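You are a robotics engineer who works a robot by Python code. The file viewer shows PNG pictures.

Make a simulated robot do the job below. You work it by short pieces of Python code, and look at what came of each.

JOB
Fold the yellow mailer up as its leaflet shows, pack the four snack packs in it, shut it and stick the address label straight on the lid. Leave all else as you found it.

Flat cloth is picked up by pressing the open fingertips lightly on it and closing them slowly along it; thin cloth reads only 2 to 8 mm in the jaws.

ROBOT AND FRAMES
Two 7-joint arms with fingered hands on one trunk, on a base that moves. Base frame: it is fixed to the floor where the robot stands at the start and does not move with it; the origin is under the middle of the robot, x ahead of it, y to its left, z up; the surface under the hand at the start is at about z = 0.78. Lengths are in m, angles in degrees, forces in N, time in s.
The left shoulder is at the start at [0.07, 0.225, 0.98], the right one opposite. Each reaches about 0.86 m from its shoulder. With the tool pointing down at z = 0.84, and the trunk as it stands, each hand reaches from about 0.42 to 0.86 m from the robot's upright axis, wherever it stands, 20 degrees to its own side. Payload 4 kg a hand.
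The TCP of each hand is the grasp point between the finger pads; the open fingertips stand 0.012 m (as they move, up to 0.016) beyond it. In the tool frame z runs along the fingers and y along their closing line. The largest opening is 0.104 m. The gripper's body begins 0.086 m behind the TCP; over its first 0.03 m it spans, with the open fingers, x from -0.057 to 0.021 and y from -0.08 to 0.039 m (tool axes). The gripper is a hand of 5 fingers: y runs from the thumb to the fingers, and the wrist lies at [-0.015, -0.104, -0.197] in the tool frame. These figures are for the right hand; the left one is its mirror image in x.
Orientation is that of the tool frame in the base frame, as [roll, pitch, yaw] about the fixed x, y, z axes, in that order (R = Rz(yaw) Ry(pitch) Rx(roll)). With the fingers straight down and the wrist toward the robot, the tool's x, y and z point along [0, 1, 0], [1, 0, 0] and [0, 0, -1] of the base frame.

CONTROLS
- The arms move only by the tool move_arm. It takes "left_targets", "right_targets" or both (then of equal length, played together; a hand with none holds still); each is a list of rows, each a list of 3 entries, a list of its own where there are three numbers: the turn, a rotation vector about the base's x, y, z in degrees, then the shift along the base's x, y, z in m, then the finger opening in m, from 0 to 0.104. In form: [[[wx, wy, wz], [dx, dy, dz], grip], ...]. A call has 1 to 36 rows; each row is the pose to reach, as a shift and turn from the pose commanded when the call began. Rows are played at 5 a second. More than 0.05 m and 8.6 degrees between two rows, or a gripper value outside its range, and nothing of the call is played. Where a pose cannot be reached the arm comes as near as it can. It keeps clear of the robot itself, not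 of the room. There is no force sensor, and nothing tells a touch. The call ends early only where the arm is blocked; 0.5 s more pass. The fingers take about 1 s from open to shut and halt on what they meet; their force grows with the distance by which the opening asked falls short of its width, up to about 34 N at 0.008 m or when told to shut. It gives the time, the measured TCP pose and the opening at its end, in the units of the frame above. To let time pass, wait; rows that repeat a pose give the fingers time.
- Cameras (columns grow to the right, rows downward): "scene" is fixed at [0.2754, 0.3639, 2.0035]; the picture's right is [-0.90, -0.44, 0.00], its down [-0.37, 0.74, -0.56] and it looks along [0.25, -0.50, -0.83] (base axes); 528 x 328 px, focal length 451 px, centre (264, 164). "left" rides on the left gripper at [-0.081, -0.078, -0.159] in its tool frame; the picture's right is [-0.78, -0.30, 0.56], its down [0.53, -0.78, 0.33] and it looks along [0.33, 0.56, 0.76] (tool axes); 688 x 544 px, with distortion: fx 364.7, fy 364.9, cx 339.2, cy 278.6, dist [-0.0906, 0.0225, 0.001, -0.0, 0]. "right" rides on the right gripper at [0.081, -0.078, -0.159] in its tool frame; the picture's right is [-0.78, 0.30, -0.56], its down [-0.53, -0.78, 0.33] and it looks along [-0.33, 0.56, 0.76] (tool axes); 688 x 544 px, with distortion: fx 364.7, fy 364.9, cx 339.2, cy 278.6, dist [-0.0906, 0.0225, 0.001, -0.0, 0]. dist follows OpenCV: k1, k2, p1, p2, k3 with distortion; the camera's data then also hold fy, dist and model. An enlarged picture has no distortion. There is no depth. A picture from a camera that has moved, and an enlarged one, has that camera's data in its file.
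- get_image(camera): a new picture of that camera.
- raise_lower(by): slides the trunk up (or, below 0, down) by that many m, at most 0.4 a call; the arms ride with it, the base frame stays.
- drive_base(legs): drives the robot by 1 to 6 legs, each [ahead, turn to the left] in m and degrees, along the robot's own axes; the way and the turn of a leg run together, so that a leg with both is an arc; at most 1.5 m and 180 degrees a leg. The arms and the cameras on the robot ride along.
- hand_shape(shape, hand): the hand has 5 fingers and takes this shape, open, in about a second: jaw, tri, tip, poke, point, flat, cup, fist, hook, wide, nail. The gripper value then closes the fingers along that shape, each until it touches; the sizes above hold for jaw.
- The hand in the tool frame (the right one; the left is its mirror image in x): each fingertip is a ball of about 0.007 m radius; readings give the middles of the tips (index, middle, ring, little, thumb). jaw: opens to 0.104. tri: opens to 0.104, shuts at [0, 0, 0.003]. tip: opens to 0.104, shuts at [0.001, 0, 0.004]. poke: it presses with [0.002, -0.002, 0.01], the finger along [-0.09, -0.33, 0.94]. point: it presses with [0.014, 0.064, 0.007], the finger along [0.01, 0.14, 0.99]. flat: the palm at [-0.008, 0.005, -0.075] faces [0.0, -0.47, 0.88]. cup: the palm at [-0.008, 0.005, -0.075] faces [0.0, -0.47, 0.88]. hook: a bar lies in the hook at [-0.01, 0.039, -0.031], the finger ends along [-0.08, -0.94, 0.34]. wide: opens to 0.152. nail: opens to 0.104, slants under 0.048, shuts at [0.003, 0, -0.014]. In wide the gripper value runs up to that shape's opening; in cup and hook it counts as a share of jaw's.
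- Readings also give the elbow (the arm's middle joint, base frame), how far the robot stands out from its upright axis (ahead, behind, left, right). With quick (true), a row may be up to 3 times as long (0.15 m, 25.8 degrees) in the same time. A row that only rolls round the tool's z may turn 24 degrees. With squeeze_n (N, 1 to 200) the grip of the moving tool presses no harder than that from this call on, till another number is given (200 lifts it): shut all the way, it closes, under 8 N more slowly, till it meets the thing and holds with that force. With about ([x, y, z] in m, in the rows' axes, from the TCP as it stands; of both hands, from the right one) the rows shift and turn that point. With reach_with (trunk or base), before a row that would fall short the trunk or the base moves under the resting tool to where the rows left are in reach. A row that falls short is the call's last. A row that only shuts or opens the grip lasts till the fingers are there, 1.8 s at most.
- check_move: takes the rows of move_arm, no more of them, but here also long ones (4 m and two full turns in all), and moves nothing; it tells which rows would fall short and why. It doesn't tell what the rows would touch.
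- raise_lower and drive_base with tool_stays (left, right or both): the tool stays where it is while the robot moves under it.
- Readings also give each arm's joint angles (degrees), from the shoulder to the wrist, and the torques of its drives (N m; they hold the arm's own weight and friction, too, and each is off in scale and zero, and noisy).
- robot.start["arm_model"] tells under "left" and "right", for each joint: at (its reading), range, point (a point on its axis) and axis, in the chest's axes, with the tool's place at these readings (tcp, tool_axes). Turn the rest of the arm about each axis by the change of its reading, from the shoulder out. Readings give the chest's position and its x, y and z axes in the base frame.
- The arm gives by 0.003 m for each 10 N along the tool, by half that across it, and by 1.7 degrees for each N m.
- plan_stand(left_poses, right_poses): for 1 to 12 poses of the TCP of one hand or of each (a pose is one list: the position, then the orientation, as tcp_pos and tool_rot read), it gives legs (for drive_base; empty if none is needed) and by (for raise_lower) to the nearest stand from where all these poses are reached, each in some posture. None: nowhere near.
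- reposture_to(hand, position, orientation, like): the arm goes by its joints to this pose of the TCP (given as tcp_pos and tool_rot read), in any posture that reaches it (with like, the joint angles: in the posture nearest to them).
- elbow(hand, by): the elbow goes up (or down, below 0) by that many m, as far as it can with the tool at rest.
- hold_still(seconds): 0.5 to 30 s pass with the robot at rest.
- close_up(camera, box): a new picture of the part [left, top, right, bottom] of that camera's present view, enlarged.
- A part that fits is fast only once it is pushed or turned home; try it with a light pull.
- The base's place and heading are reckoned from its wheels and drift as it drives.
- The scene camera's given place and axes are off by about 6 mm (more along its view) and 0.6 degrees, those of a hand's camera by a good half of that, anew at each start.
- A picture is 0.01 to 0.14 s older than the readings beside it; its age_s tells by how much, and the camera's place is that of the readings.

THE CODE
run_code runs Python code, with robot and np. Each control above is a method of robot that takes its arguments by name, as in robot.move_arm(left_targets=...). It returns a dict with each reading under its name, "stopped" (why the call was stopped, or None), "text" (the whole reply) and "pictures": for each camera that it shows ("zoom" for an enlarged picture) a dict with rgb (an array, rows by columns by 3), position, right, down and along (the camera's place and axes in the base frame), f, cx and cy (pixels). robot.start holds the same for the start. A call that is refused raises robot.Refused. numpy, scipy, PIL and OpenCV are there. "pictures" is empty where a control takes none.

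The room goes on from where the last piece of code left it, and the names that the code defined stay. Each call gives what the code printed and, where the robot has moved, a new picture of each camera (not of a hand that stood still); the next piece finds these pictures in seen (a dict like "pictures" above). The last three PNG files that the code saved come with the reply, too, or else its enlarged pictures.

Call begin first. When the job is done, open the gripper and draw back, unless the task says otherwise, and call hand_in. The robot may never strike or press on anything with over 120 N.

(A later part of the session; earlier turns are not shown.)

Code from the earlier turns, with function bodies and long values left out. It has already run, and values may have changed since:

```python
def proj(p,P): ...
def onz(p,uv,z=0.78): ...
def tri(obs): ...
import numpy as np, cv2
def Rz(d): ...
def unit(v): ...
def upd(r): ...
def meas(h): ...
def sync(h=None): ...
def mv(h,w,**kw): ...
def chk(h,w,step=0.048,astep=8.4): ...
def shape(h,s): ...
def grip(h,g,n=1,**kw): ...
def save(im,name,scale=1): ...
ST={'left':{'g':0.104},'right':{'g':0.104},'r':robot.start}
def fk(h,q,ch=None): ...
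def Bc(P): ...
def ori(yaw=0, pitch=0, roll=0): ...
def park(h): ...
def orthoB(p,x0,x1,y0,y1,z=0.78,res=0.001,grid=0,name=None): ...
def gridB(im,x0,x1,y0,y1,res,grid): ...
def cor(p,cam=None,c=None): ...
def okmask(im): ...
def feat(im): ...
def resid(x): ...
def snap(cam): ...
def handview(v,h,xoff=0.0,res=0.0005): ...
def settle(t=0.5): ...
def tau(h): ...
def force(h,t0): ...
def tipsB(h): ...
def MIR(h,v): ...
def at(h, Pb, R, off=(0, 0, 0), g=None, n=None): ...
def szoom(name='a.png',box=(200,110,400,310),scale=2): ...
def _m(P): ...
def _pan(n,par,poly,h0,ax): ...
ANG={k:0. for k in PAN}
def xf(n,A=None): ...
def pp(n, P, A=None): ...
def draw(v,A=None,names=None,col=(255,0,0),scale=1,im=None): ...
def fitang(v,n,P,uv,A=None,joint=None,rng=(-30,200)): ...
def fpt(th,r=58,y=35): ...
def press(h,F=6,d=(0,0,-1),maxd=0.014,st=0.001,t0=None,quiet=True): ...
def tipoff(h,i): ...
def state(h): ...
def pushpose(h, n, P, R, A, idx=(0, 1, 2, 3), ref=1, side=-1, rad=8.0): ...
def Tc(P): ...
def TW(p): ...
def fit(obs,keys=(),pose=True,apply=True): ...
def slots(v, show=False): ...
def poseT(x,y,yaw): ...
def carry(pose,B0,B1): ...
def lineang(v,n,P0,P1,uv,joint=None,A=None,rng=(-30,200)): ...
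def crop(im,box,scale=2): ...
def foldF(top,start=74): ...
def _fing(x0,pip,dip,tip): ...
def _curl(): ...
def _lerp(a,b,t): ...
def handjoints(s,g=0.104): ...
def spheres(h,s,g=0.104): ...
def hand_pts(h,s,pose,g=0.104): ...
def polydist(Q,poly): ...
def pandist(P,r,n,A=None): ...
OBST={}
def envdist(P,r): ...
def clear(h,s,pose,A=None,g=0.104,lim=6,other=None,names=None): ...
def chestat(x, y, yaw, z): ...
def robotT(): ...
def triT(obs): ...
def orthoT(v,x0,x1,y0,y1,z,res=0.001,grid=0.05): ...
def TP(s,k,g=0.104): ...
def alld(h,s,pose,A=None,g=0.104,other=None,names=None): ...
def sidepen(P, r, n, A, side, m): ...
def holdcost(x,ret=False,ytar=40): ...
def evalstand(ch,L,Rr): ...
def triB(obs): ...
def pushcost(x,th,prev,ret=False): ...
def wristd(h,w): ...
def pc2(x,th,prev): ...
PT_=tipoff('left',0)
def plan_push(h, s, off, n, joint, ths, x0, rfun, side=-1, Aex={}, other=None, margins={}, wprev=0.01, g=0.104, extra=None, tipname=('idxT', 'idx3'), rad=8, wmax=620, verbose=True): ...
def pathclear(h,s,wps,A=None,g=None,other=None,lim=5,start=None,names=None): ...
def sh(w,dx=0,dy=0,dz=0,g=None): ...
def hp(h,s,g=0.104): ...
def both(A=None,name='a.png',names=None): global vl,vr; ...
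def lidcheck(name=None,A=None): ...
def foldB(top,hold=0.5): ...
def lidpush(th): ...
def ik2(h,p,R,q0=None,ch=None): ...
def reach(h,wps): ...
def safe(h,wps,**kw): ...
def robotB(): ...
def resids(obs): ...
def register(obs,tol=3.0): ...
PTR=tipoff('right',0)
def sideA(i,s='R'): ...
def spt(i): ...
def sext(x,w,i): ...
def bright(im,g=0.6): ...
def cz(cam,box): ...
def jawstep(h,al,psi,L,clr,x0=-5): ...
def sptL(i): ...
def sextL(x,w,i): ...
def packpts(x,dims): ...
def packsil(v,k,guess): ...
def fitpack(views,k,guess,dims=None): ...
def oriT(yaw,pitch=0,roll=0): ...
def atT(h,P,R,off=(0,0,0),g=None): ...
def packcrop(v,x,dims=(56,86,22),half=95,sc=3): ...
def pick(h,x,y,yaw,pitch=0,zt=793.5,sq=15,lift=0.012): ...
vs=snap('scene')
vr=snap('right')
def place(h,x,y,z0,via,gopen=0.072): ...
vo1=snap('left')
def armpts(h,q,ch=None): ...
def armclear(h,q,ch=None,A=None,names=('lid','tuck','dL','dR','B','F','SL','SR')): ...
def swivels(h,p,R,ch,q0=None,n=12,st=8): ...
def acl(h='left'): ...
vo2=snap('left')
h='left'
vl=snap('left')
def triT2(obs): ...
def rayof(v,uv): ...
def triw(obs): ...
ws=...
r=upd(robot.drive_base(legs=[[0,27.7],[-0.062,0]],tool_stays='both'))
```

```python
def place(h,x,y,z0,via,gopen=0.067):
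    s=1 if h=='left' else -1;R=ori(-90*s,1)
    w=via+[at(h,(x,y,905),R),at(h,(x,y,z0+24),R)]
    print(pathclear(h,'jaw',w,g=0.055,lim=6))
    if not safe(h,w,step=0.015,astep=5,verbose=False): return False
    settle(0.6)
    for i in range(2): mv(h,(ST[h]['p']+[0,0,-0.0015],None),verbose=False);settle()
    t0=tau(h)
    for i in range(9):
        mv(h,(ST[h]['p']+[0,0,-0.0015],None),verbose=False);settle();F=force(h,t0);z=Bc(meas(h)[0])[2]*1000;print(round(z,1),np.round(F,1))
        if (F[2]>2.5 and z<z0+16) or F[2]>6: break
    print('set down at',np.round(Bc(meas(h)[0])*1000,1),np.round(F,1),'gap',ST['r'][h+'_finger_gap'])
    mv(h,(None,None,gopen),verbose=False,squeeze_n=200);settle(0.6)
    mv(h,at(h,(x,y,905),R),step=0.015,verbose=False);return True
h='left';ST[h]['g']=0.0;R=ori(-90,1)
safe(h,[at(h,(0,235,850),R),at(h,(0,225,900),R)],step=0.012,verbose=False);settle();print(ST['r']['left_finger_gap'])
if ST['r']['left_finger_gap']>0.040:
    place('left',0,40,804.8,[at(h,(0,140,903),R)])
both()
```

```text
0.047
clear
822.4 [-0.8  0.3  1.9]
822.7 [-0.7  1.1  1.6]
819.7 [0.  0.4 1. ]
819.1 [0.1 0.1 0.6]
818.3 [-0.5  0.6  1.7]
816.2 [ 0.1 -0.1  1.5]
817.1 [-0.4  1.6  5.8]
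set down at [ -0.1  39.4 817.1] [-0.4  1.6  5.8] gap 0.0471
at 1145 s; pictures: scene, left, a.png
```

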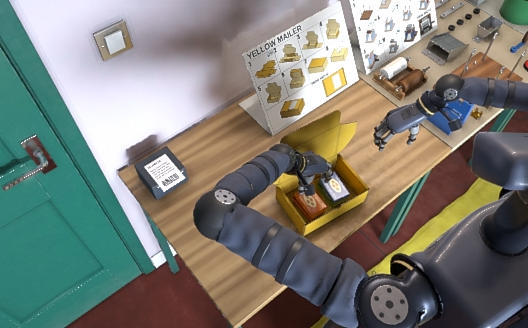

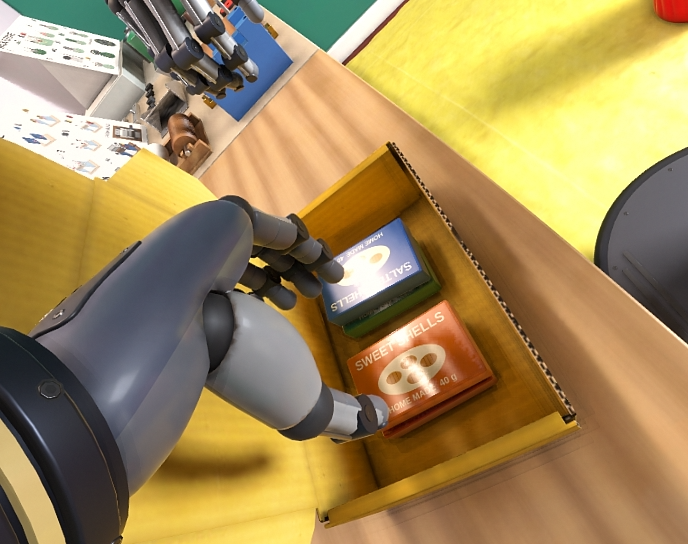

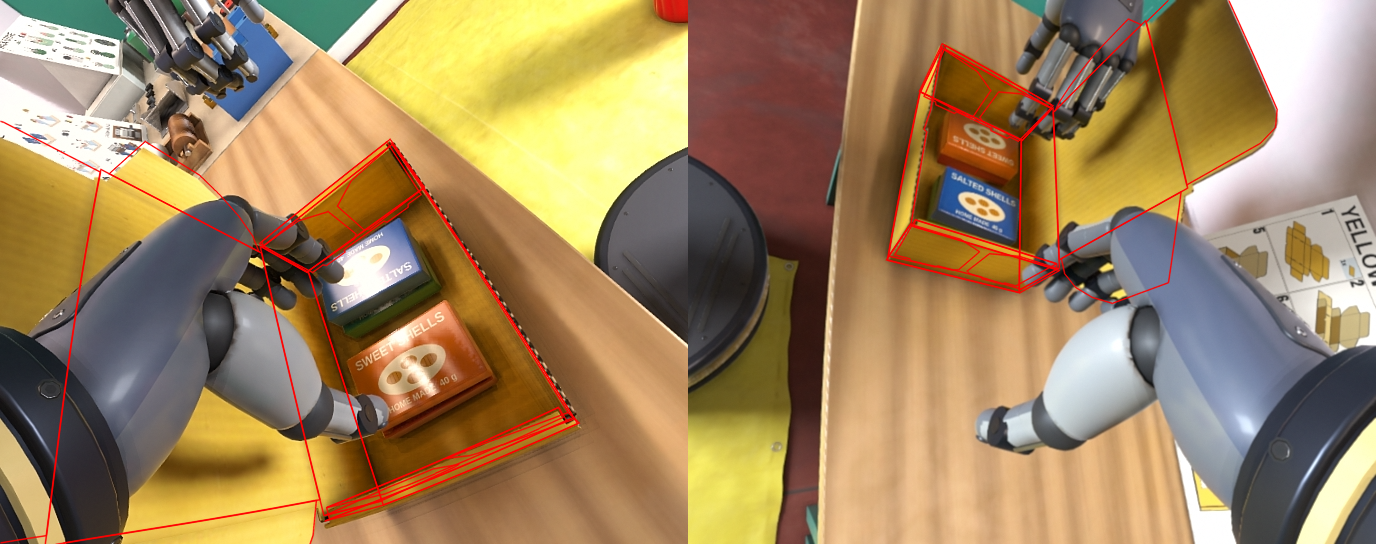

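```python
h='left'
safe(h,[at(h,(-5,60,935),ori(-90,1)),at(h,(-40,200,950),ori(-70,5))],step=0.03);acl()
r=upd(robot.drive_base(legs=[[0.05,0]],tool_stays='both'));print(r['stopped'])
settle(1);sync();print(robotT(),robotB());acl();acl('right')
both()
```

```text
left pos [ 0.5031 -0.1486  0.9485] err mm [ 0.1 -0.3 -1.5] deg 0.2 gap 0.0688 q [101.8, 68.3, -121.5, 116.7, 111.6, -33.1, -39.7]
left elbow T [-124.  509. 1242.] q [101.8, 68.3, -121.5, 116.7, 111.6, -33.1, -39.7] ('tuck', 231)
None
(array([-410.,   32.]), -14.5, 1.2285) (array([-436.,  -11.]), np.float64(-0.3))
left elbow T [-111.  521. 1237.] q [103.1, 75.6, -123.3, 126.4, 102.6, -33.4, -33.0] ('tuck', 233)
right elbow T [-383. -522. 1187.] q [65.7, 75.2, -78.5, 124.0, 94.4, -49.5, -27.8] ('dR', 224)
at 1151 s; pictures: scene, left, a.png
```

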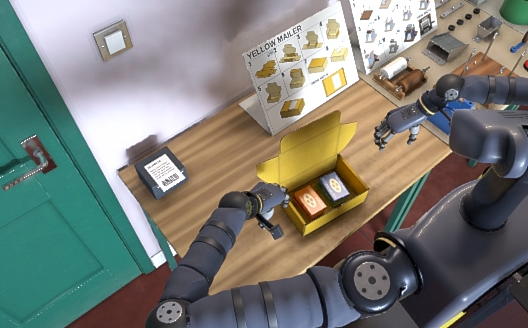

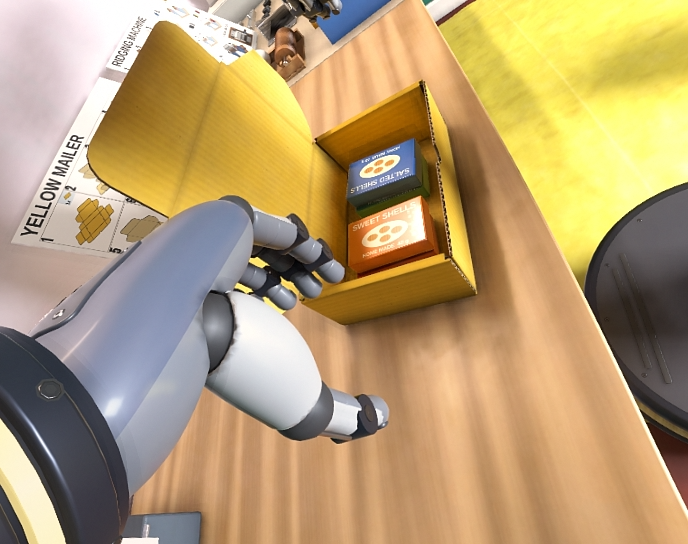

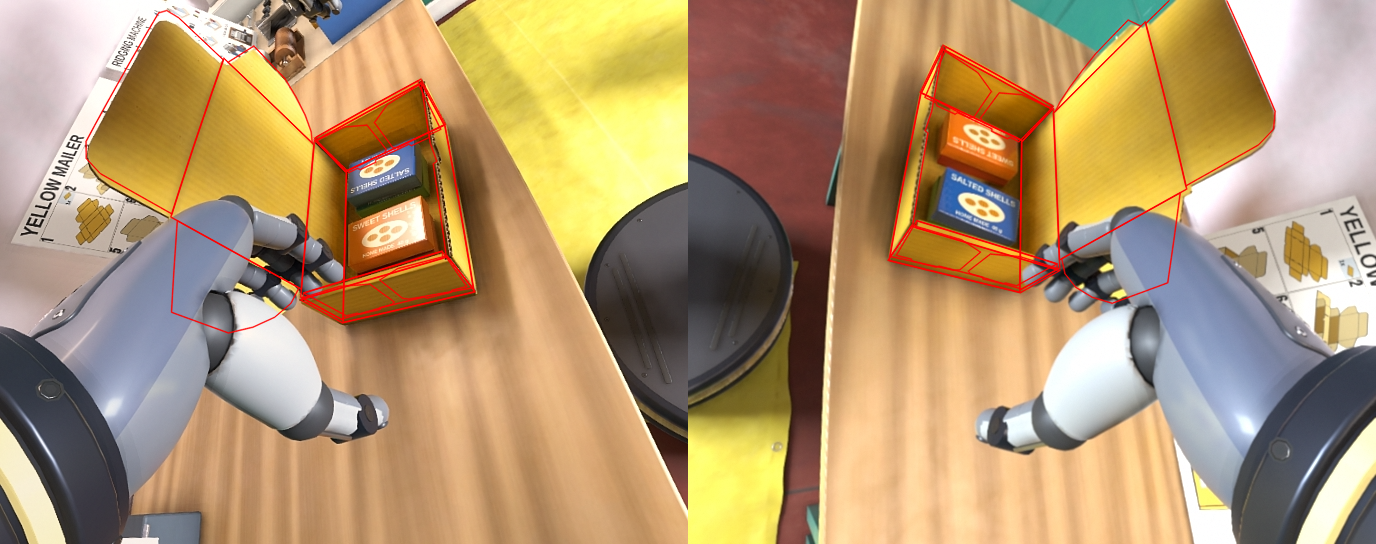

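```python
PTo=np.array([0.014,0.064,0.0])
print(PT_ if 'PT_' in globals() else None,PTR if 'PTR' in globals() else None)
wr=[at('right',(-40,-170,1050),ori(45,0),g=0.05),at('right',(-10,-40,1105),ori(15,0)),at('right',(77,70,1100),ori(0,0)),at('right',(77,70,1012),ori(0,0))]
print(pathclear('right','jaw',wr,lim=12),reach('right',wr));print(chk('right',wr)[:200])
for w in wr[2:]:
    q,e,m=ik2('right',w[0],w[1],q0=ST['r']['right_joint angles']);print(np.round(q),np.round(Bc(fk('right',q)[2][3])*1000))
oth=hand_pts('right','jaw',wr[-1],0.002)
def flapw(h,th,r,fx,R,gap=0):
    s=1 if h=='left' else -1;n='dL' if s==1 else 'dR'
    return at(h,pp(n,(fx,s*(104+r),-8-gap),{n:th}),R,PTo)
for yaw,pitch in ((-90,50),(-85,45),(-80,55)):
    R=ori(yaw,pitch);print(yaw,pitch)
    for th in (-17,0,30,60,90,110,125):
        w=flapw('left',th,52,245,R);print('  ',th,reach('left',[w]),clear('left','point',w,{'dL':th},lim=10,other=oth))
```

```text
[0.014  0.0614 0.0003] [ 0.0136  0.062  -0.0005]
clear ['5', '14', '23', '29']
every row is in reach
right fingertips at the last pose, as now bent (base frame): [[0.569, -0.339, 1.008], [0.559, -0.353, 1.008], [0.551, -0.367, 1.011], [0.542, -0.379, 1.025], [0.493, -0.297, 1.00
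[ 96.   8. -85.  99.  60. -95.  88.] [ -39. -254. 1265.]
[ 81.   8. -85. 100.  45. -96.  87.] [ -39. -254. 1179.]
-90 50
   -17 ['20'] dL:idx2=-4
   0 ['19'] dL:idx2=-0
   30 ['17'] dL:idxT=0
   60 ['16'] dL:idxT=0
   90 ['16'] dL:idxT=0
   110 ['17'] dL:idxT=0
   125 ['18'] dL:idxT=-0
-85 45
   -17 ['19'] dL:idx2=-5
   0 ['18'] dL:idx2=-1
   30 ['16'] dL:idxT=0
   60 ['36'] dL:idxT=0
   90 ['16'] dL:idxT=0
   110 ['17'] dL:idxT=0
   125 ['18'] dL:idxT=0
-80 55
   -17 ['20'] dL:idx2=-6
   0 ['19'] dL:idx2=-2
   30 ['18'] dL:idxT=0
   60 ['17'] dL:idxT=0
   90 ['18'] dL:idxT=0
   110 ['19'] dL:idxT=0
   125 ['20'] dL:idxT=-0
at 1151 s; pictures: scene
```

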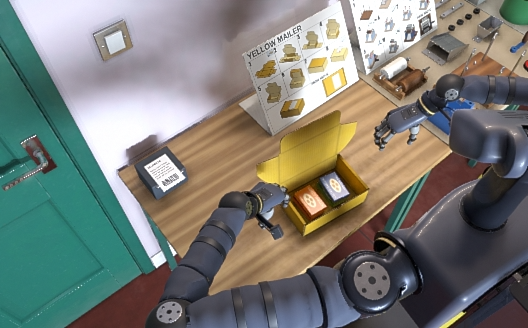

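```python
r=upd(robot.raise_lower(by=0.06,tool_stays='both'));print(r['stopped']);settle();sync();print(robotT())
wr=[at('right',(-10,-190,1050),ori(45,0),g=0.05),at('right',(10,-60,1105),ori(15,0)),at('right',(77,70,1100),ori(0,0))]
print(pathclear('right','jaw',wr,lim=15),reach('right',wr))
safe('right',wr,step=0.03);acl('right')
safe('left',[at('left',(-40,250,960),ori(-75,15))],step=0.03);shape('left','point')
RL=ori(-85,48)
wl=[at('left',(40,250,960),RL,PTo),at('left',(105,215,955),RL,PTo)]
print(pathclear('left','point',wl,lim=25),reach('left',wl))
safe('left',wl,step=0.03);acl()
both()
```

```text
None
(array([-410.,   32.]), -14.5, 1.2869)
clear ['12', '14', '18']
right pos [ 0.5281 -0.3225  1.1005] err mm [-1.9 -1.4  0.5] deg 0.2 gap 0.0498 q [81.7, 7.1, -79.5, 100.2, 45.8, -99.4, 84.8]
right elbow T [ -87. -298. 1242.] q [81.7, 7.1, -79.5, 100.2, 45.8, -99.4, 84.8] ('tuck', 181)
left pos [ 0.5298 -0.1075  0.9613] err mm [-0.5 -1.   1.3] deg 0.2 gap 0.0688 q [83.1, 81.5, -113.6, 113.5, 137.8, -34.3, -83.8]
clear ['18', '17']
left pos [ 0.6637 -0.1845  0.9085] err mm [-1.5 -0.7  1.1] deg 0.1 gap 0.0961 q [47.2, 36.5, -58.2, 29.8, 152.6, -93.1, -117.5]
left elbow T [ -35.  363. 1106.] q [47.2, 36.5, -58.2, 29.8, 152.6, -93.1, -117.5] ('label', 125)
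at 1162 s; pictures: scene, right, left, a.png
```

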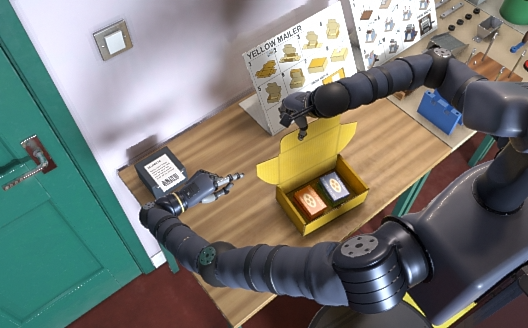

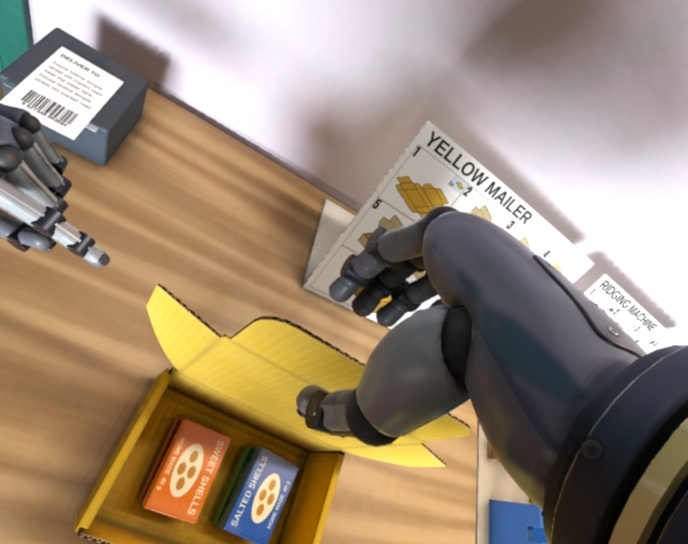

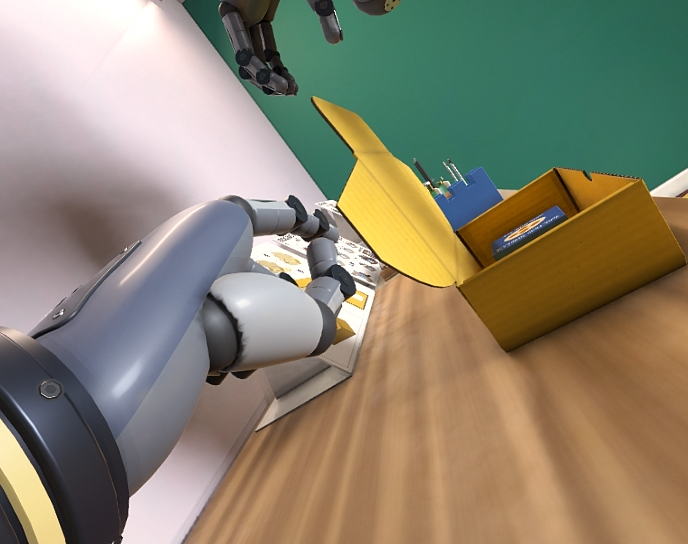

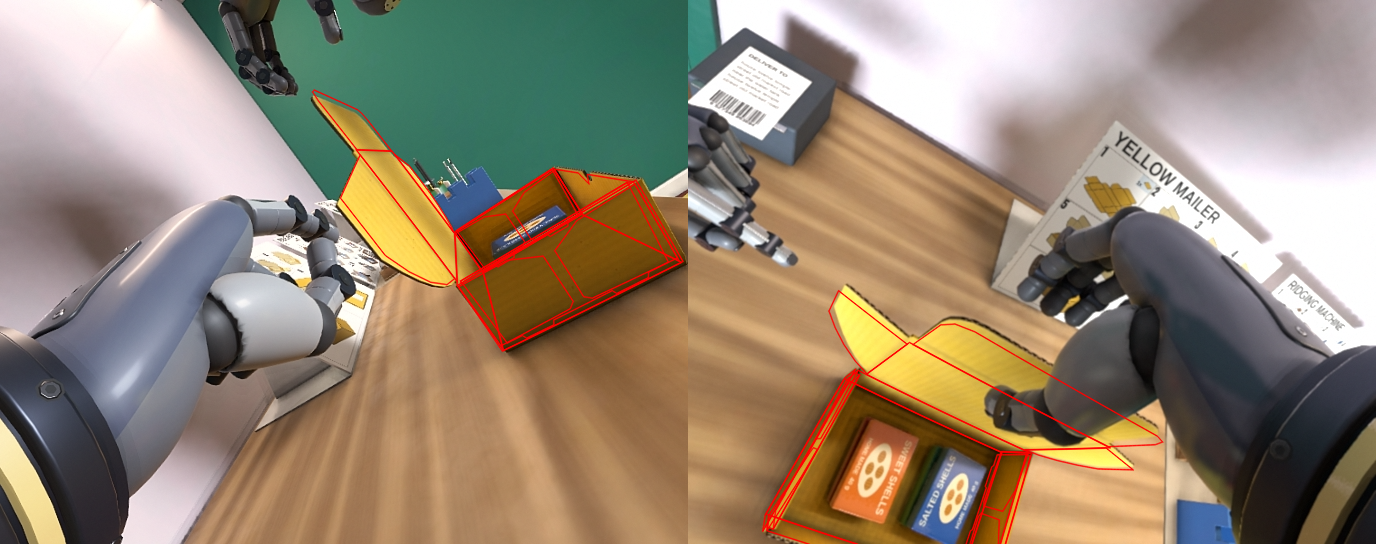

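```python
ANG['lid']=-2
print(pp('tuck',(300,70,0)),pp('tuck',(358,70,0)))
R0=ori(0,0)
safe('right',[at('right',(82,70,1080),R0,g=0.04),at('right',(81,70,1013),R0)],step=0.015);settle()
state('right')
grip('right',0.012,verbose=False,squeeze_n=200);settle();state('right')
both()
```

```text
[  83.2989   70.     1008.0786] [  86.3344   70.     1065.9991]
right pos [ 0.5339 -0.3236  1.014 ] err mm [ 0.6 -0.3  1. ] deg 0.2 gap 0.0408 q [74.2, 7.7, -87.0, 97.8, 37.5, -91.6, 87.5]
right tcp [  81.5   70.1 1014.3] cmd [  81.   70. 1013.] gap 0.0408 tips [[108.4, 75.8, 1010.5], [109.5, 59.0, 1010.3], [109.1, 43.6, 1013.2], [112.0, 27.9, 1026.5], [53.2, 70.0, 1011.8]]
right tcp [  81.5   70.1 1014.3] cmd [  81.   70. 1013.] gap 0.012 tips [[94.4, 76.9, 1010.1], [94.0, 59.4, 1010.0], [94.4, 43.5, 1014.7], [97.7, 28.1, 1026.0], [67.0, 70.2, 1010.8]]
at 1167 s; pictures: scene, right, a.png
```

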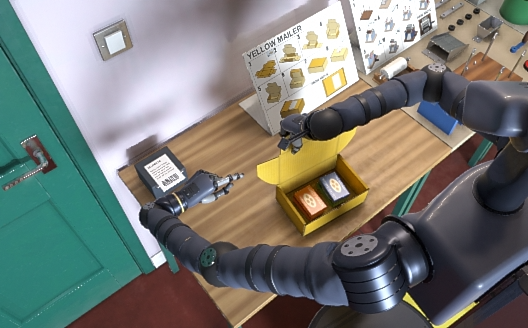

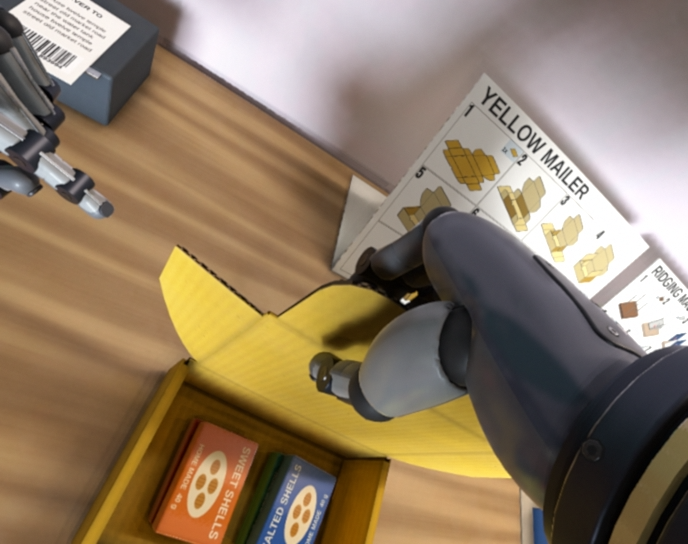

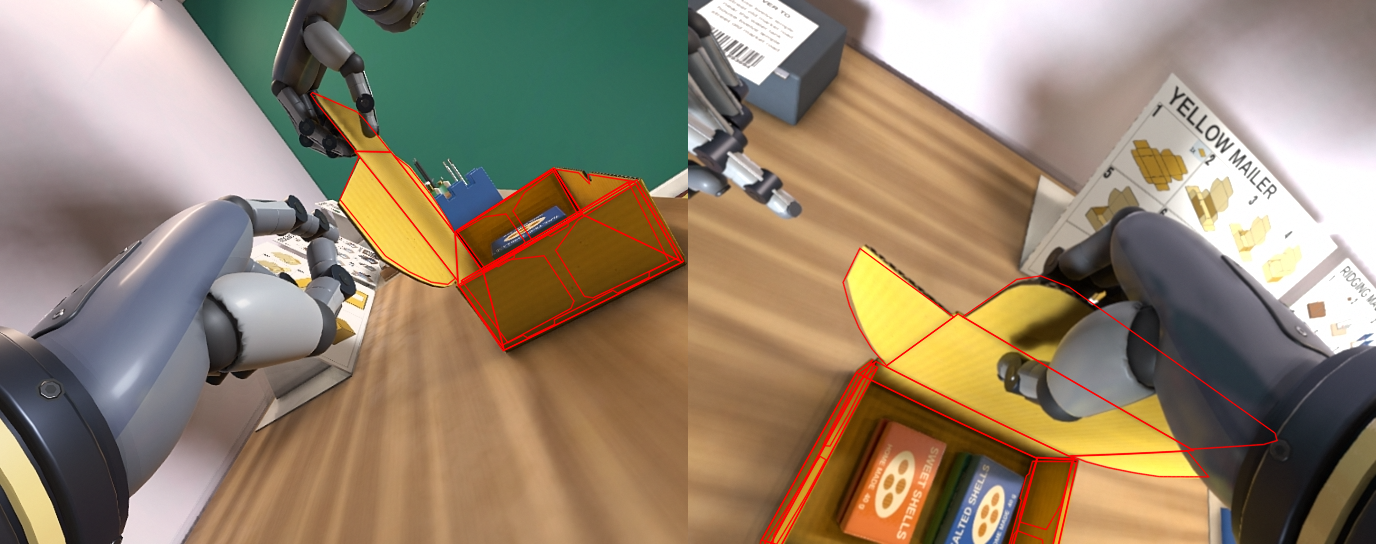

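```python
mv('right',at('right',(82.5,70,1013),R0),verbose=False);grip('right',0.0,verbose=False);settle(0.6);state('right')
PTL=tipoff('left',0);print(PTL)
def flapw(h,th,r,fx,R,gap=0,off=None):
    s=1 if h=='left' else -1;n='dL' if s==1 else 'dR'
    return at(h,pp(n,(fx,s*(104+r),-8-gap),{n:th}),R,PTL if off is None else off)
w0=flapw('left',-17,54,243,RL,gap=14)
print(np.round(Bc(w0[0]+RL@MIR('left',PTL))*1000),pathclear('left','point',[sh(w0,0,40),w0],lim=10))
ws=[sh(w0,0,40),w0]+[flapw('left',t,54,243,RL) for t in (-15,0,15,30,45,60)]
safe('left',ws,step=0.008,verbose=True);settle();state('right')
both({'dL':60})
```

```text
right tcp [  83.1   71.4 1013. ] cmd [  82.5   70.  1013. ] gap 0.0001 tips [[86.8, 78.0, 1009.5], [87.9, 61.5, 1010.0], [84.5, 44.9, 1012.3], [85.2, 27.9, 1025.7], [74.4, 73.1, 1010.9]]
[ 0.0139  0.0626 -0.0004]
[117. 149. 949.] dL:idx2=8@9/9
left pos [ 0.5652 -0.2128  0.9076] err mm [-0.8 -0.2  1. ] deg 0.3 gap 0.0001 q [24.6, 43.6, -39.7, 68.9, 142.3, -72.5, -107.5]
right tcp [  82.1   70.4 1014.1] cmd [  82.5   70.  1013. ] gap 0.0001 tips [[85.8, 77.0, 1010.5], [84.6, 61.0, 1010.8], [83.7, 42.6, 1013.9], [84.2, 27.8, 1025.5], [73.4, 72.1, 1012.0]]
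at 1176 s; pictures: scene, right, left, a.png
```

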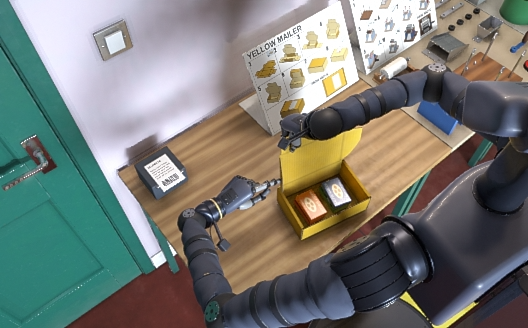

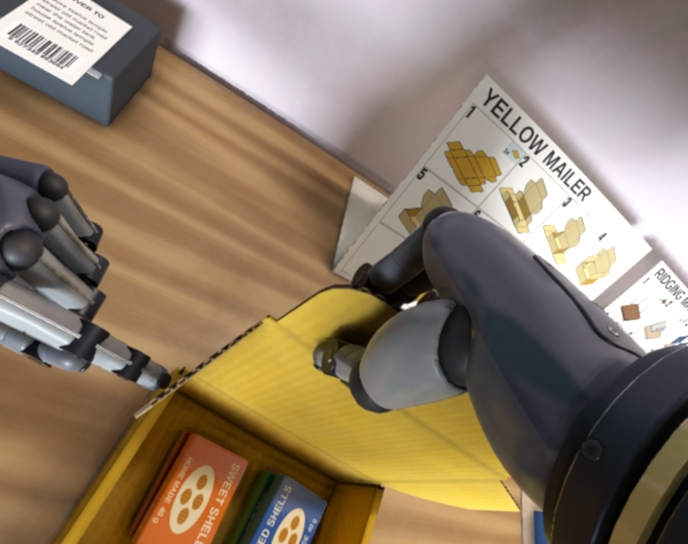

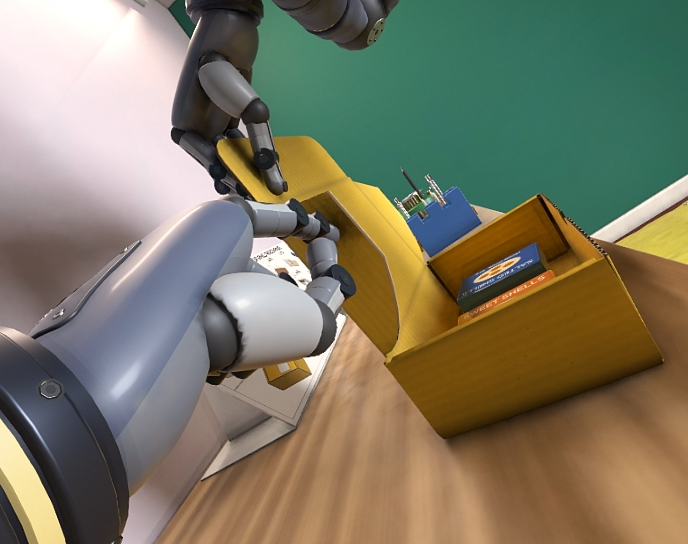

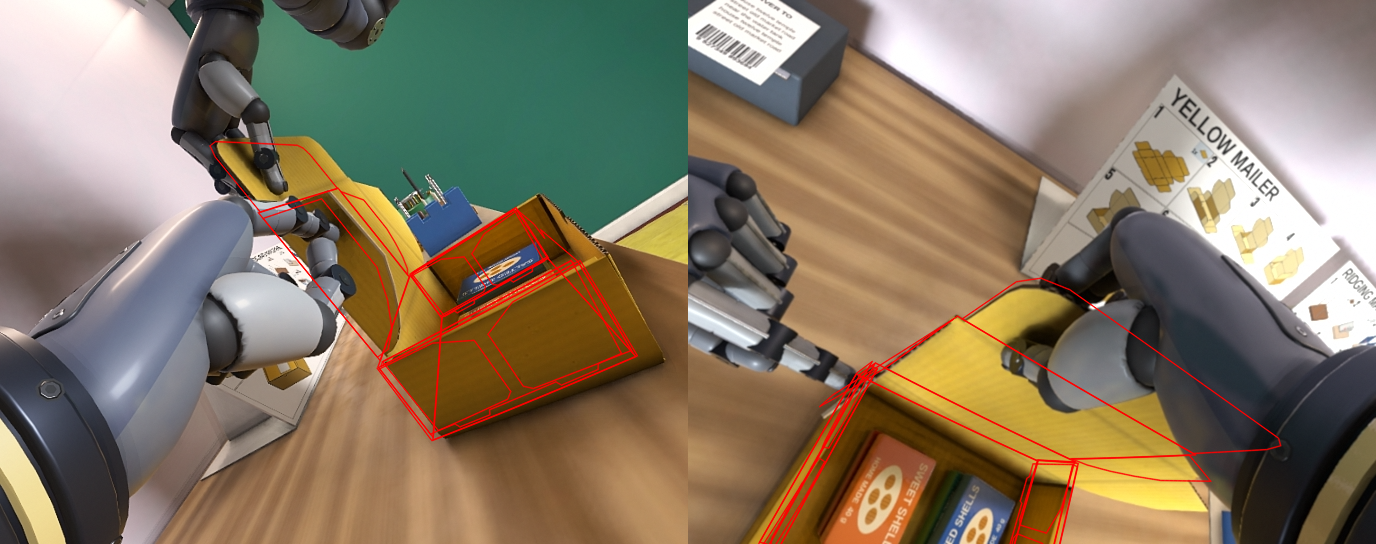

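```python
obs=[(vl,'base',(-75.5,117,-1),(662,362)),(vl,'base',(75,117,-1),(445,437)),(vl,'SL',(75,189,-1),(385,361)),(vl,'SL',(-75.5,189,-1),(606,256)),(vl,'SR',(-74,-189,0),(541,194)),
     (vl,'lid',(291.5,-104,0),(351,179)),(vr,'lid',(291.5,104,0),(268,316)),(vr,'dL',(263,169,0),(135,416)),(vr,'TR',(71.5,-189,1),(384,486)),(vl,'dL',(263,169,0),(383,256)),(vr,'dR',(263,-169,0),(518,510))]
ANG['dL']=60
fit(obs,keys=('lid','dL'))
save(np.hstack([draw(vl),draw(vr)]),'a.png');state('left');state('right')
```

```text
box in table frame [ -0.1 -55.2] yaw -17.59 {'lid': -3.1, 'dL': 66.1} res [ 3.3  2.7  3.6  3.1  7.2  1.6 13.2  1.7  4.2 85.6  1.7]
left tcp [ 53.7 177.1 907.7] cmd [ 54.2 178.  906.6] gap 0.0001 tips [[46.2, 133.3, 954.3], [56.4, 225.6, 941.3], [71.4, 233.2, 942.8], [81.7, 237.5, 945.1], [36.4, 174.1, 949.3]]
right tcp [  94.9   70.2 1014.2] cmd [  95.2   69.6 1013. ] gap 0.0001 tips [[98.2, 77.0, 1010.6], [97.9, 61.0, 1010.9], [98.1, 42.5, 1014.0], [98.1, 26.4, 1026.3], [86.1, 71.4, 1012.1]]
at 1176 s; pictures: a.png
```

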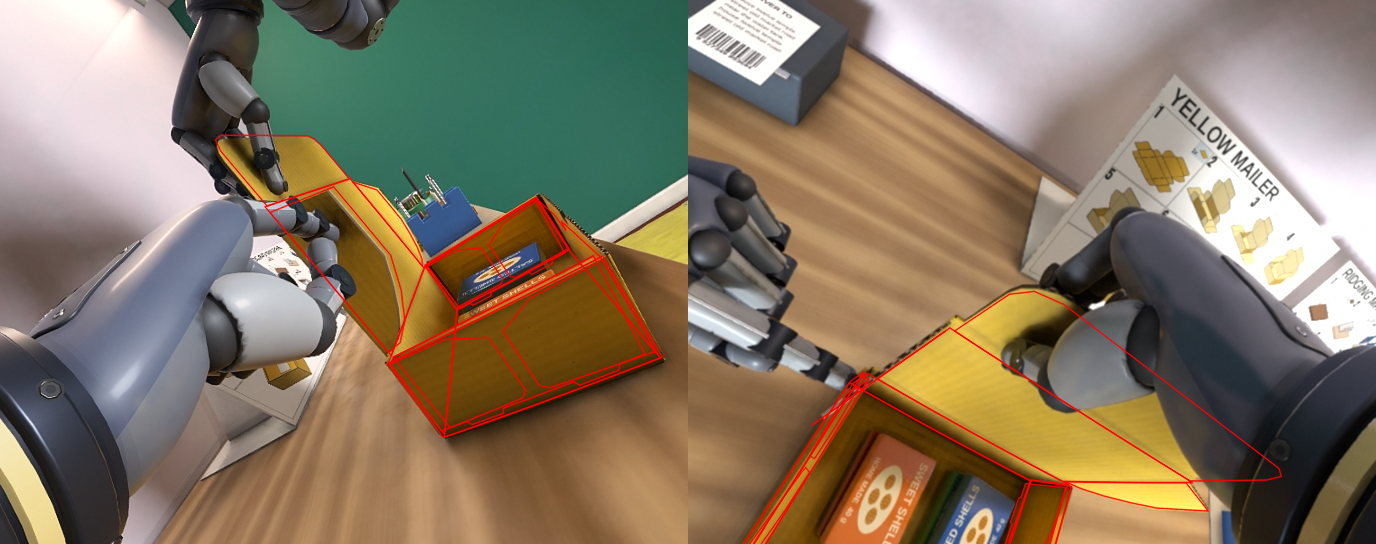

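```python
obs=[o for o in obs if o[3]!=(383,256)]+[(vl,'dL',(210,169,0),(383,256)),(vl,'dL',(263,169,0),(326,192))]
fit(obs,keys=('lid','dL'))
ANG['lid']=-4.5
RL=ori(-85,48)
ws=[flapw('left',t,54,243,RL) for t in (72,85,100)]
safe('left',ws,step=0.006,verbose=True);settle();state('right')
both({'dL':100})
```

```text
box in table frame [ -1.4 -54.6] yaw -18.18 {'lid': -4.7, 'dL': 64.1} res [ 3.4  2.   3.4  2.2  4.6  2.   7.1 11.7  6.9  2.   1.3  2.6]
left pos [ 0.5349 -0.2317  0.909 ] err mm [-0.4 -0.6 -0.3] deg 0.3 gap 0.0001 q [24.7, 41.9, -40.9, 72.4, 139.9, -71.9, -105.9]
right tcp [  95.5   71.1 1014.3] cmd [  95.9   70.4 1013. ] gap 0.0001 tips [[98.8, 78.0, 1010.7], [98.2, 60.6, 1011.4], [99.2, 44.5, 1013.8], [100.0, 28.7, 1027.5], [86.7, 72.2, 1012.2]]
at 1180 s; pictures: scene, left, a.png
```

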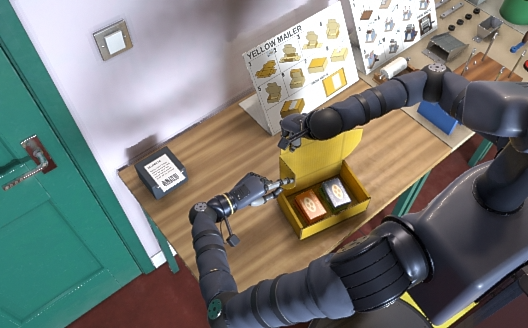

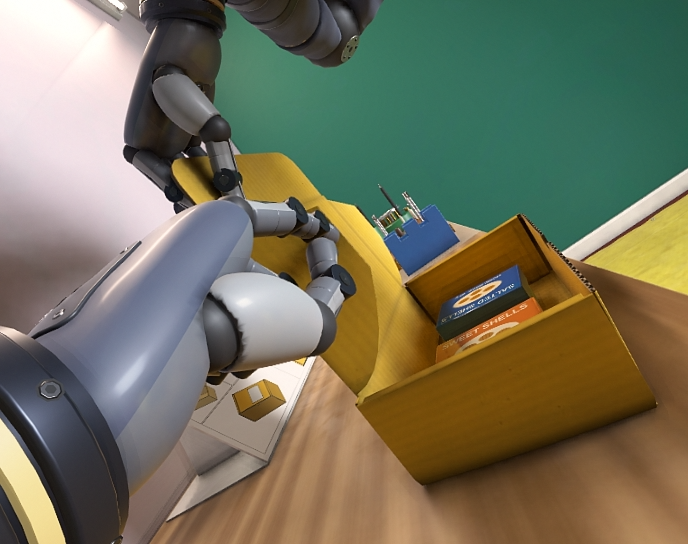

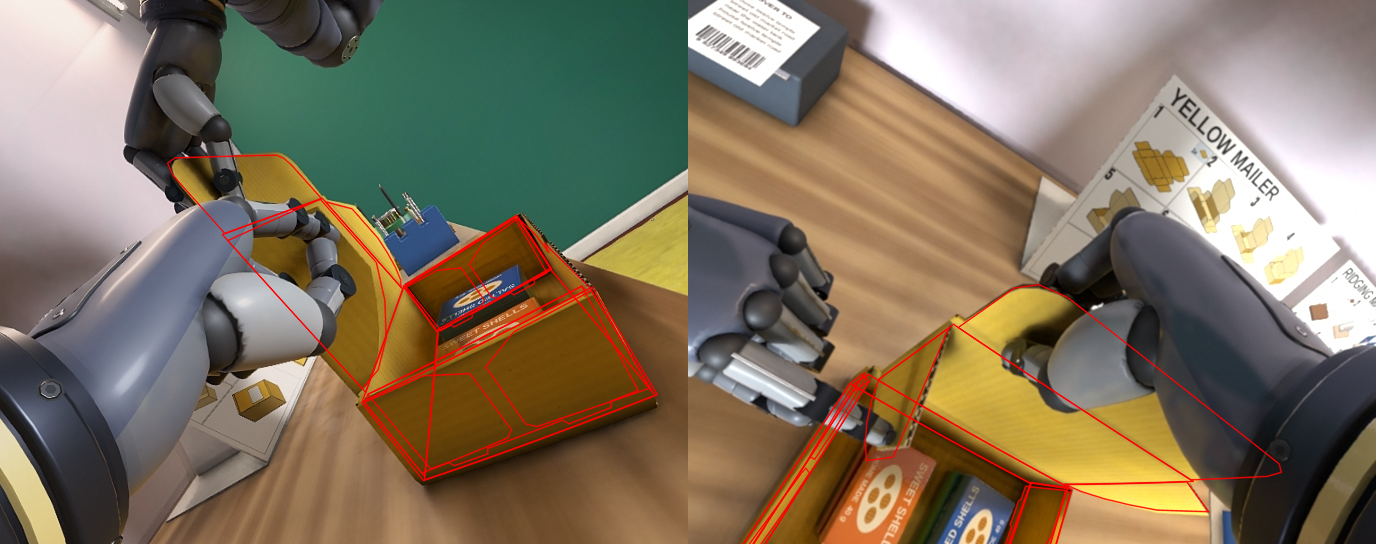

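```python
ws=[flapw('left',t,54,243,RL) for t in (112,125)]
safe('left',ws,step=0.006,verbose=False);settle(0.5)
v125=snap('right')
ws=[flapw('left',t,54,243,RL) for t in (110,95,80,65)]
safe('left',ws,step=0.008,verbose=False);settle(0.5)
both({'dL':88})
save(np.hstack([crop(draw(v125,{'dL':125}),(130,280,400,544),2),crop(draw(vr,{'dL':88}),(130,280,400,544),2)]),'b.png')
```

```text
at 1185 s; pictures: scene, left, a.png, b.png
```

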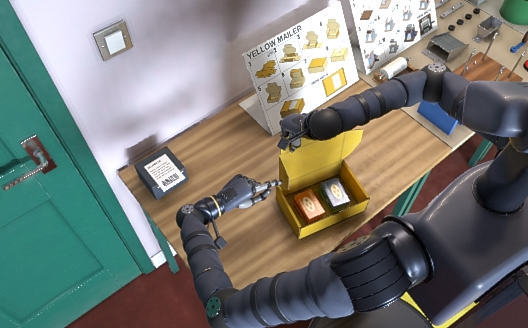

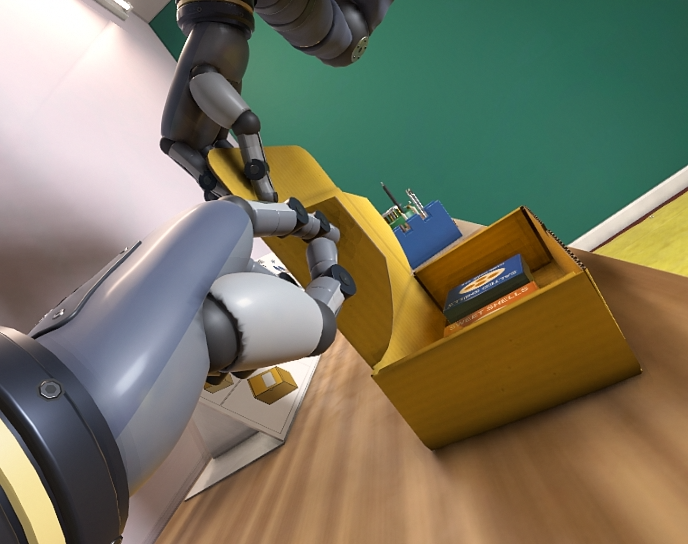

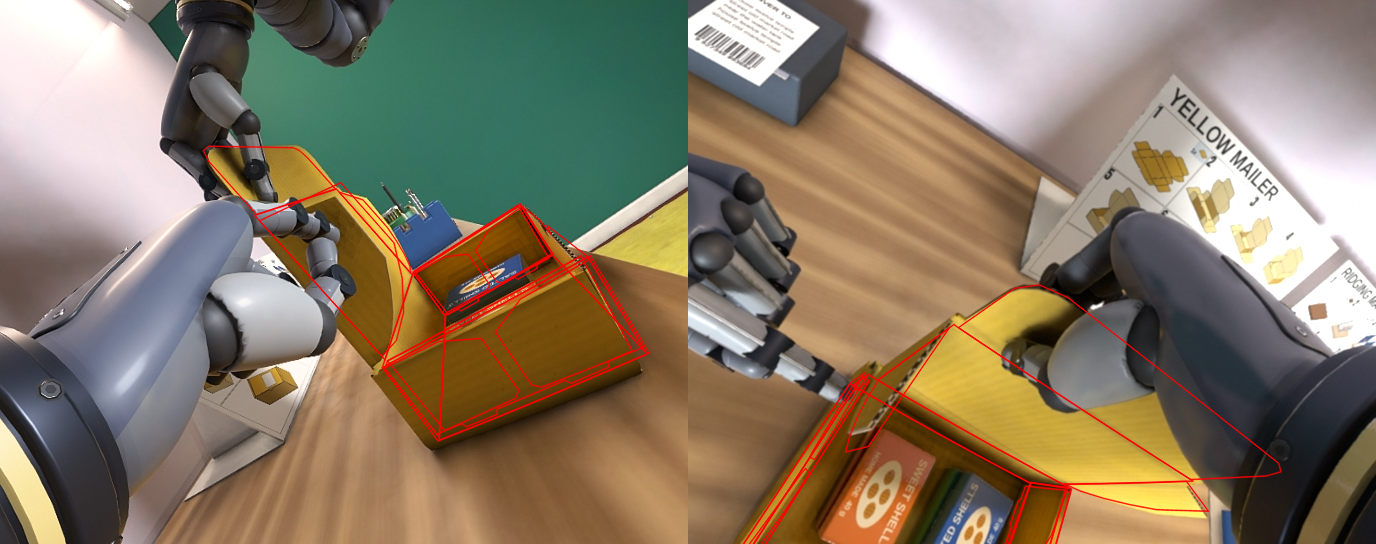

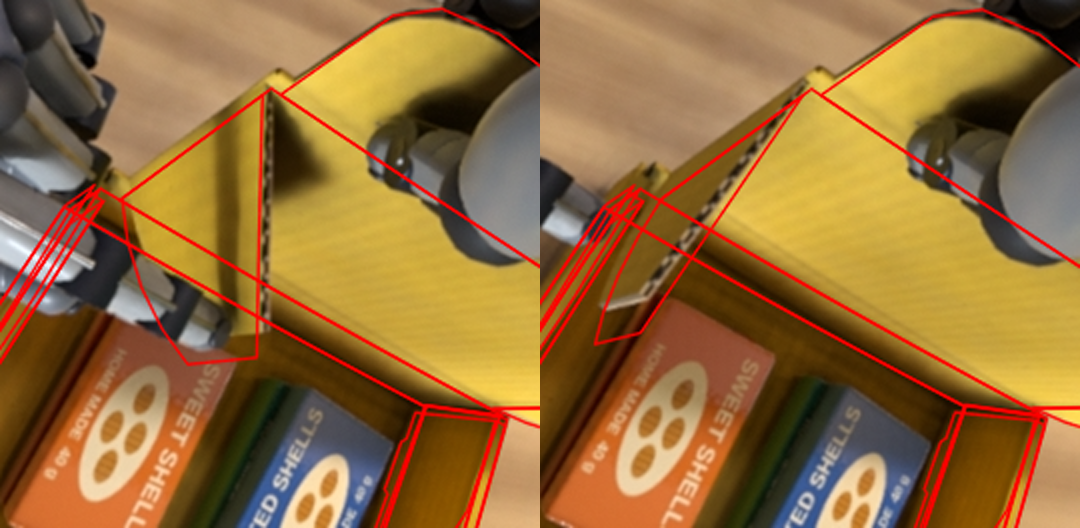

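```python
grip('right',0.045,verbose=False);settle(0.3)
mv('right',(ST['right']['p']+[0,0,0.09],None),step=0.015,verbose=False)
mv('left',sh((ST['left']['p'],ST['left']['R']),-10,70,0),verbose=False)
ANG['dL']=88
both()
```

```text
Traceback (most recent call last):
  File "code150", line 1, in <module>
    grip('right',0.045,verbose=False);settle(0.3)
                                      ~~~~~~^^^^^
Refused: 0.3 is not a number from 0.5 to 30
at 1187 s; pictures: scene, right
```

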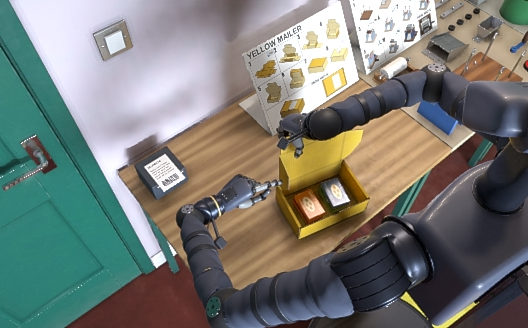

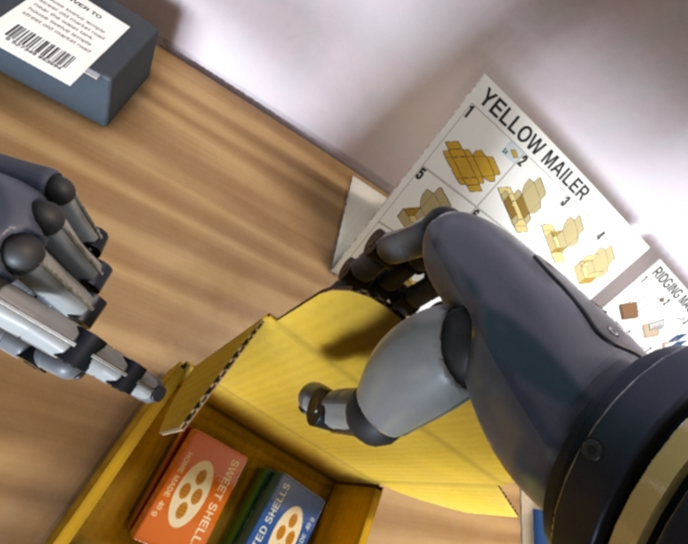

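```python
mv('right',(ST['right']['p']+[0,0,0.09],None),step=0.015,verbose=False)
mv('left',sh((ST['left']['p'],ST['left']['R']),-10,70,0),verbose=False)
ANG['dL']=88
both()
```

```text
at 1191 s; pictures: scene, right, left, a.png
```

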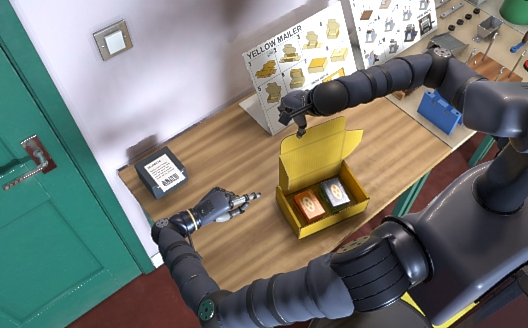

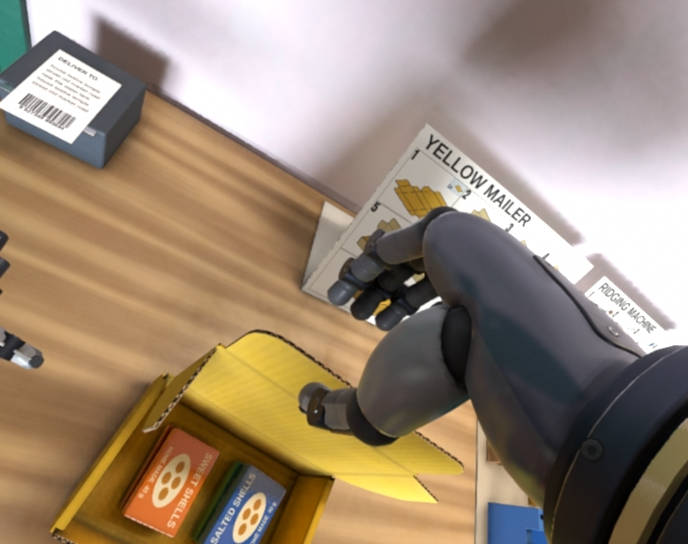

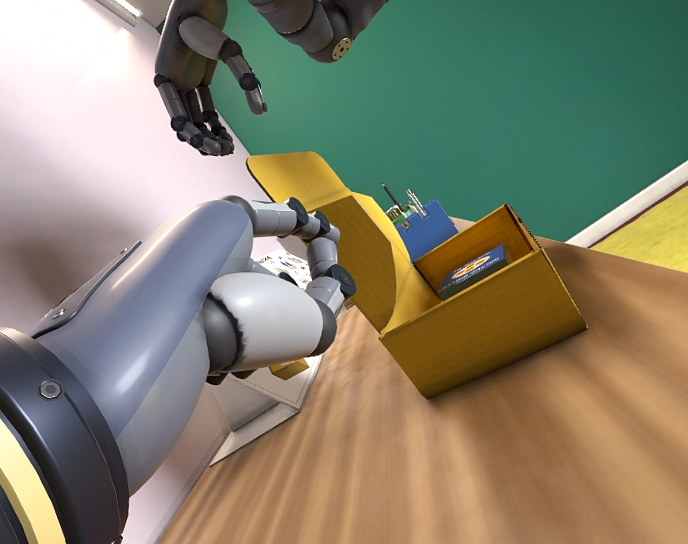

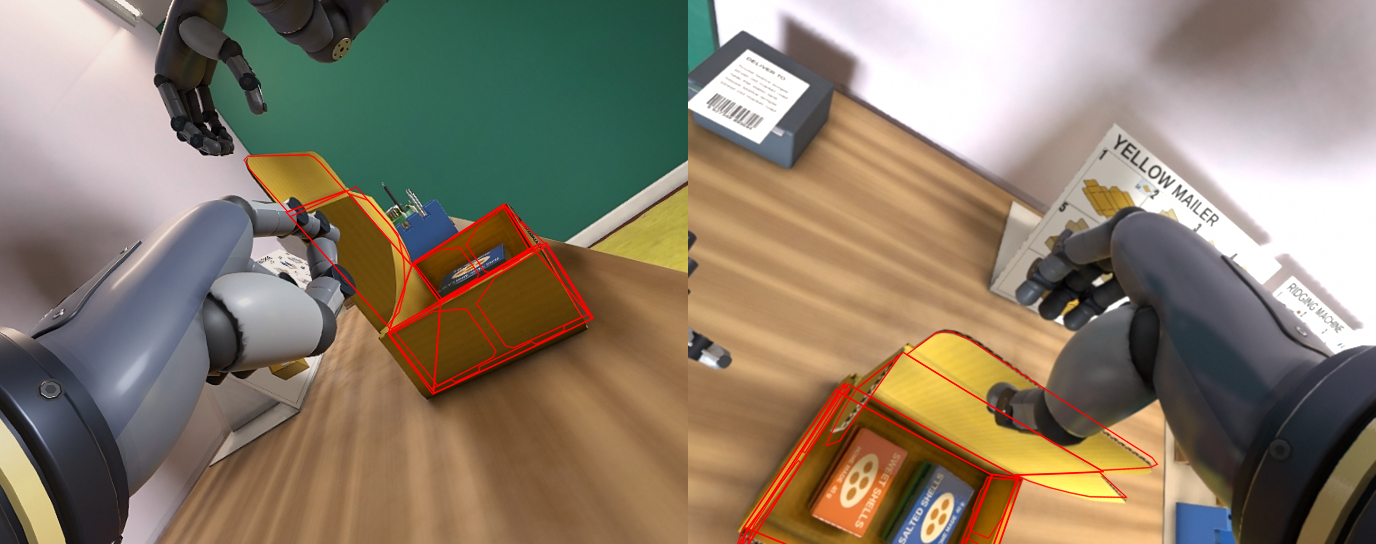

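```python
obs=[(vl,'base',(-75.5,117,-1),(586,328)),(vl,'base',(75,117,-1),(428,399)),(vl,'SL',(75,190,-1),(378,337)),(vl,'SL',(-75.5,190,-1),(541,248)),(vl,'SR',(-74,-189,0),(508,204)),
     (vr,'SL',(75,190,-1),(165,374)),(vr,'SL',(-75.5,190,-1),(51,530)),(vr,'SR',(75,-190,-1),(334,479)),(vr,'lid',(291.5,104,-1),(220,344)),(vr,'lid',(291.5,-104,0),(415,476)),(vr,'dR',(263,-169,0),(437,502)),(vr,'dL',(263,169,0),(156,428)),(vr,'dL',(210,169,0),(144,431)),(vl,'dL',(210,169,0),(395,262))]
fit(obs,keys=('lid','dL','dR'))
save(np.hstack([crop(draw(vl),(240,130,600,410),2),crop(draw(vr),(40,264,480,544),2)]),'a.png')
```

```text
box in table frame [  3.5 -52.9] yaw -20.93 {'lid': -3.6, 'dL': 88.7, 'dR': -1.1} res [ 1.4  4.1  0.2  6.2  3.3  2.2  3.6  1.8  1.7  0.6  0.7  1.6  4.  22.6]
at 1191 s; pictures: a.png
```

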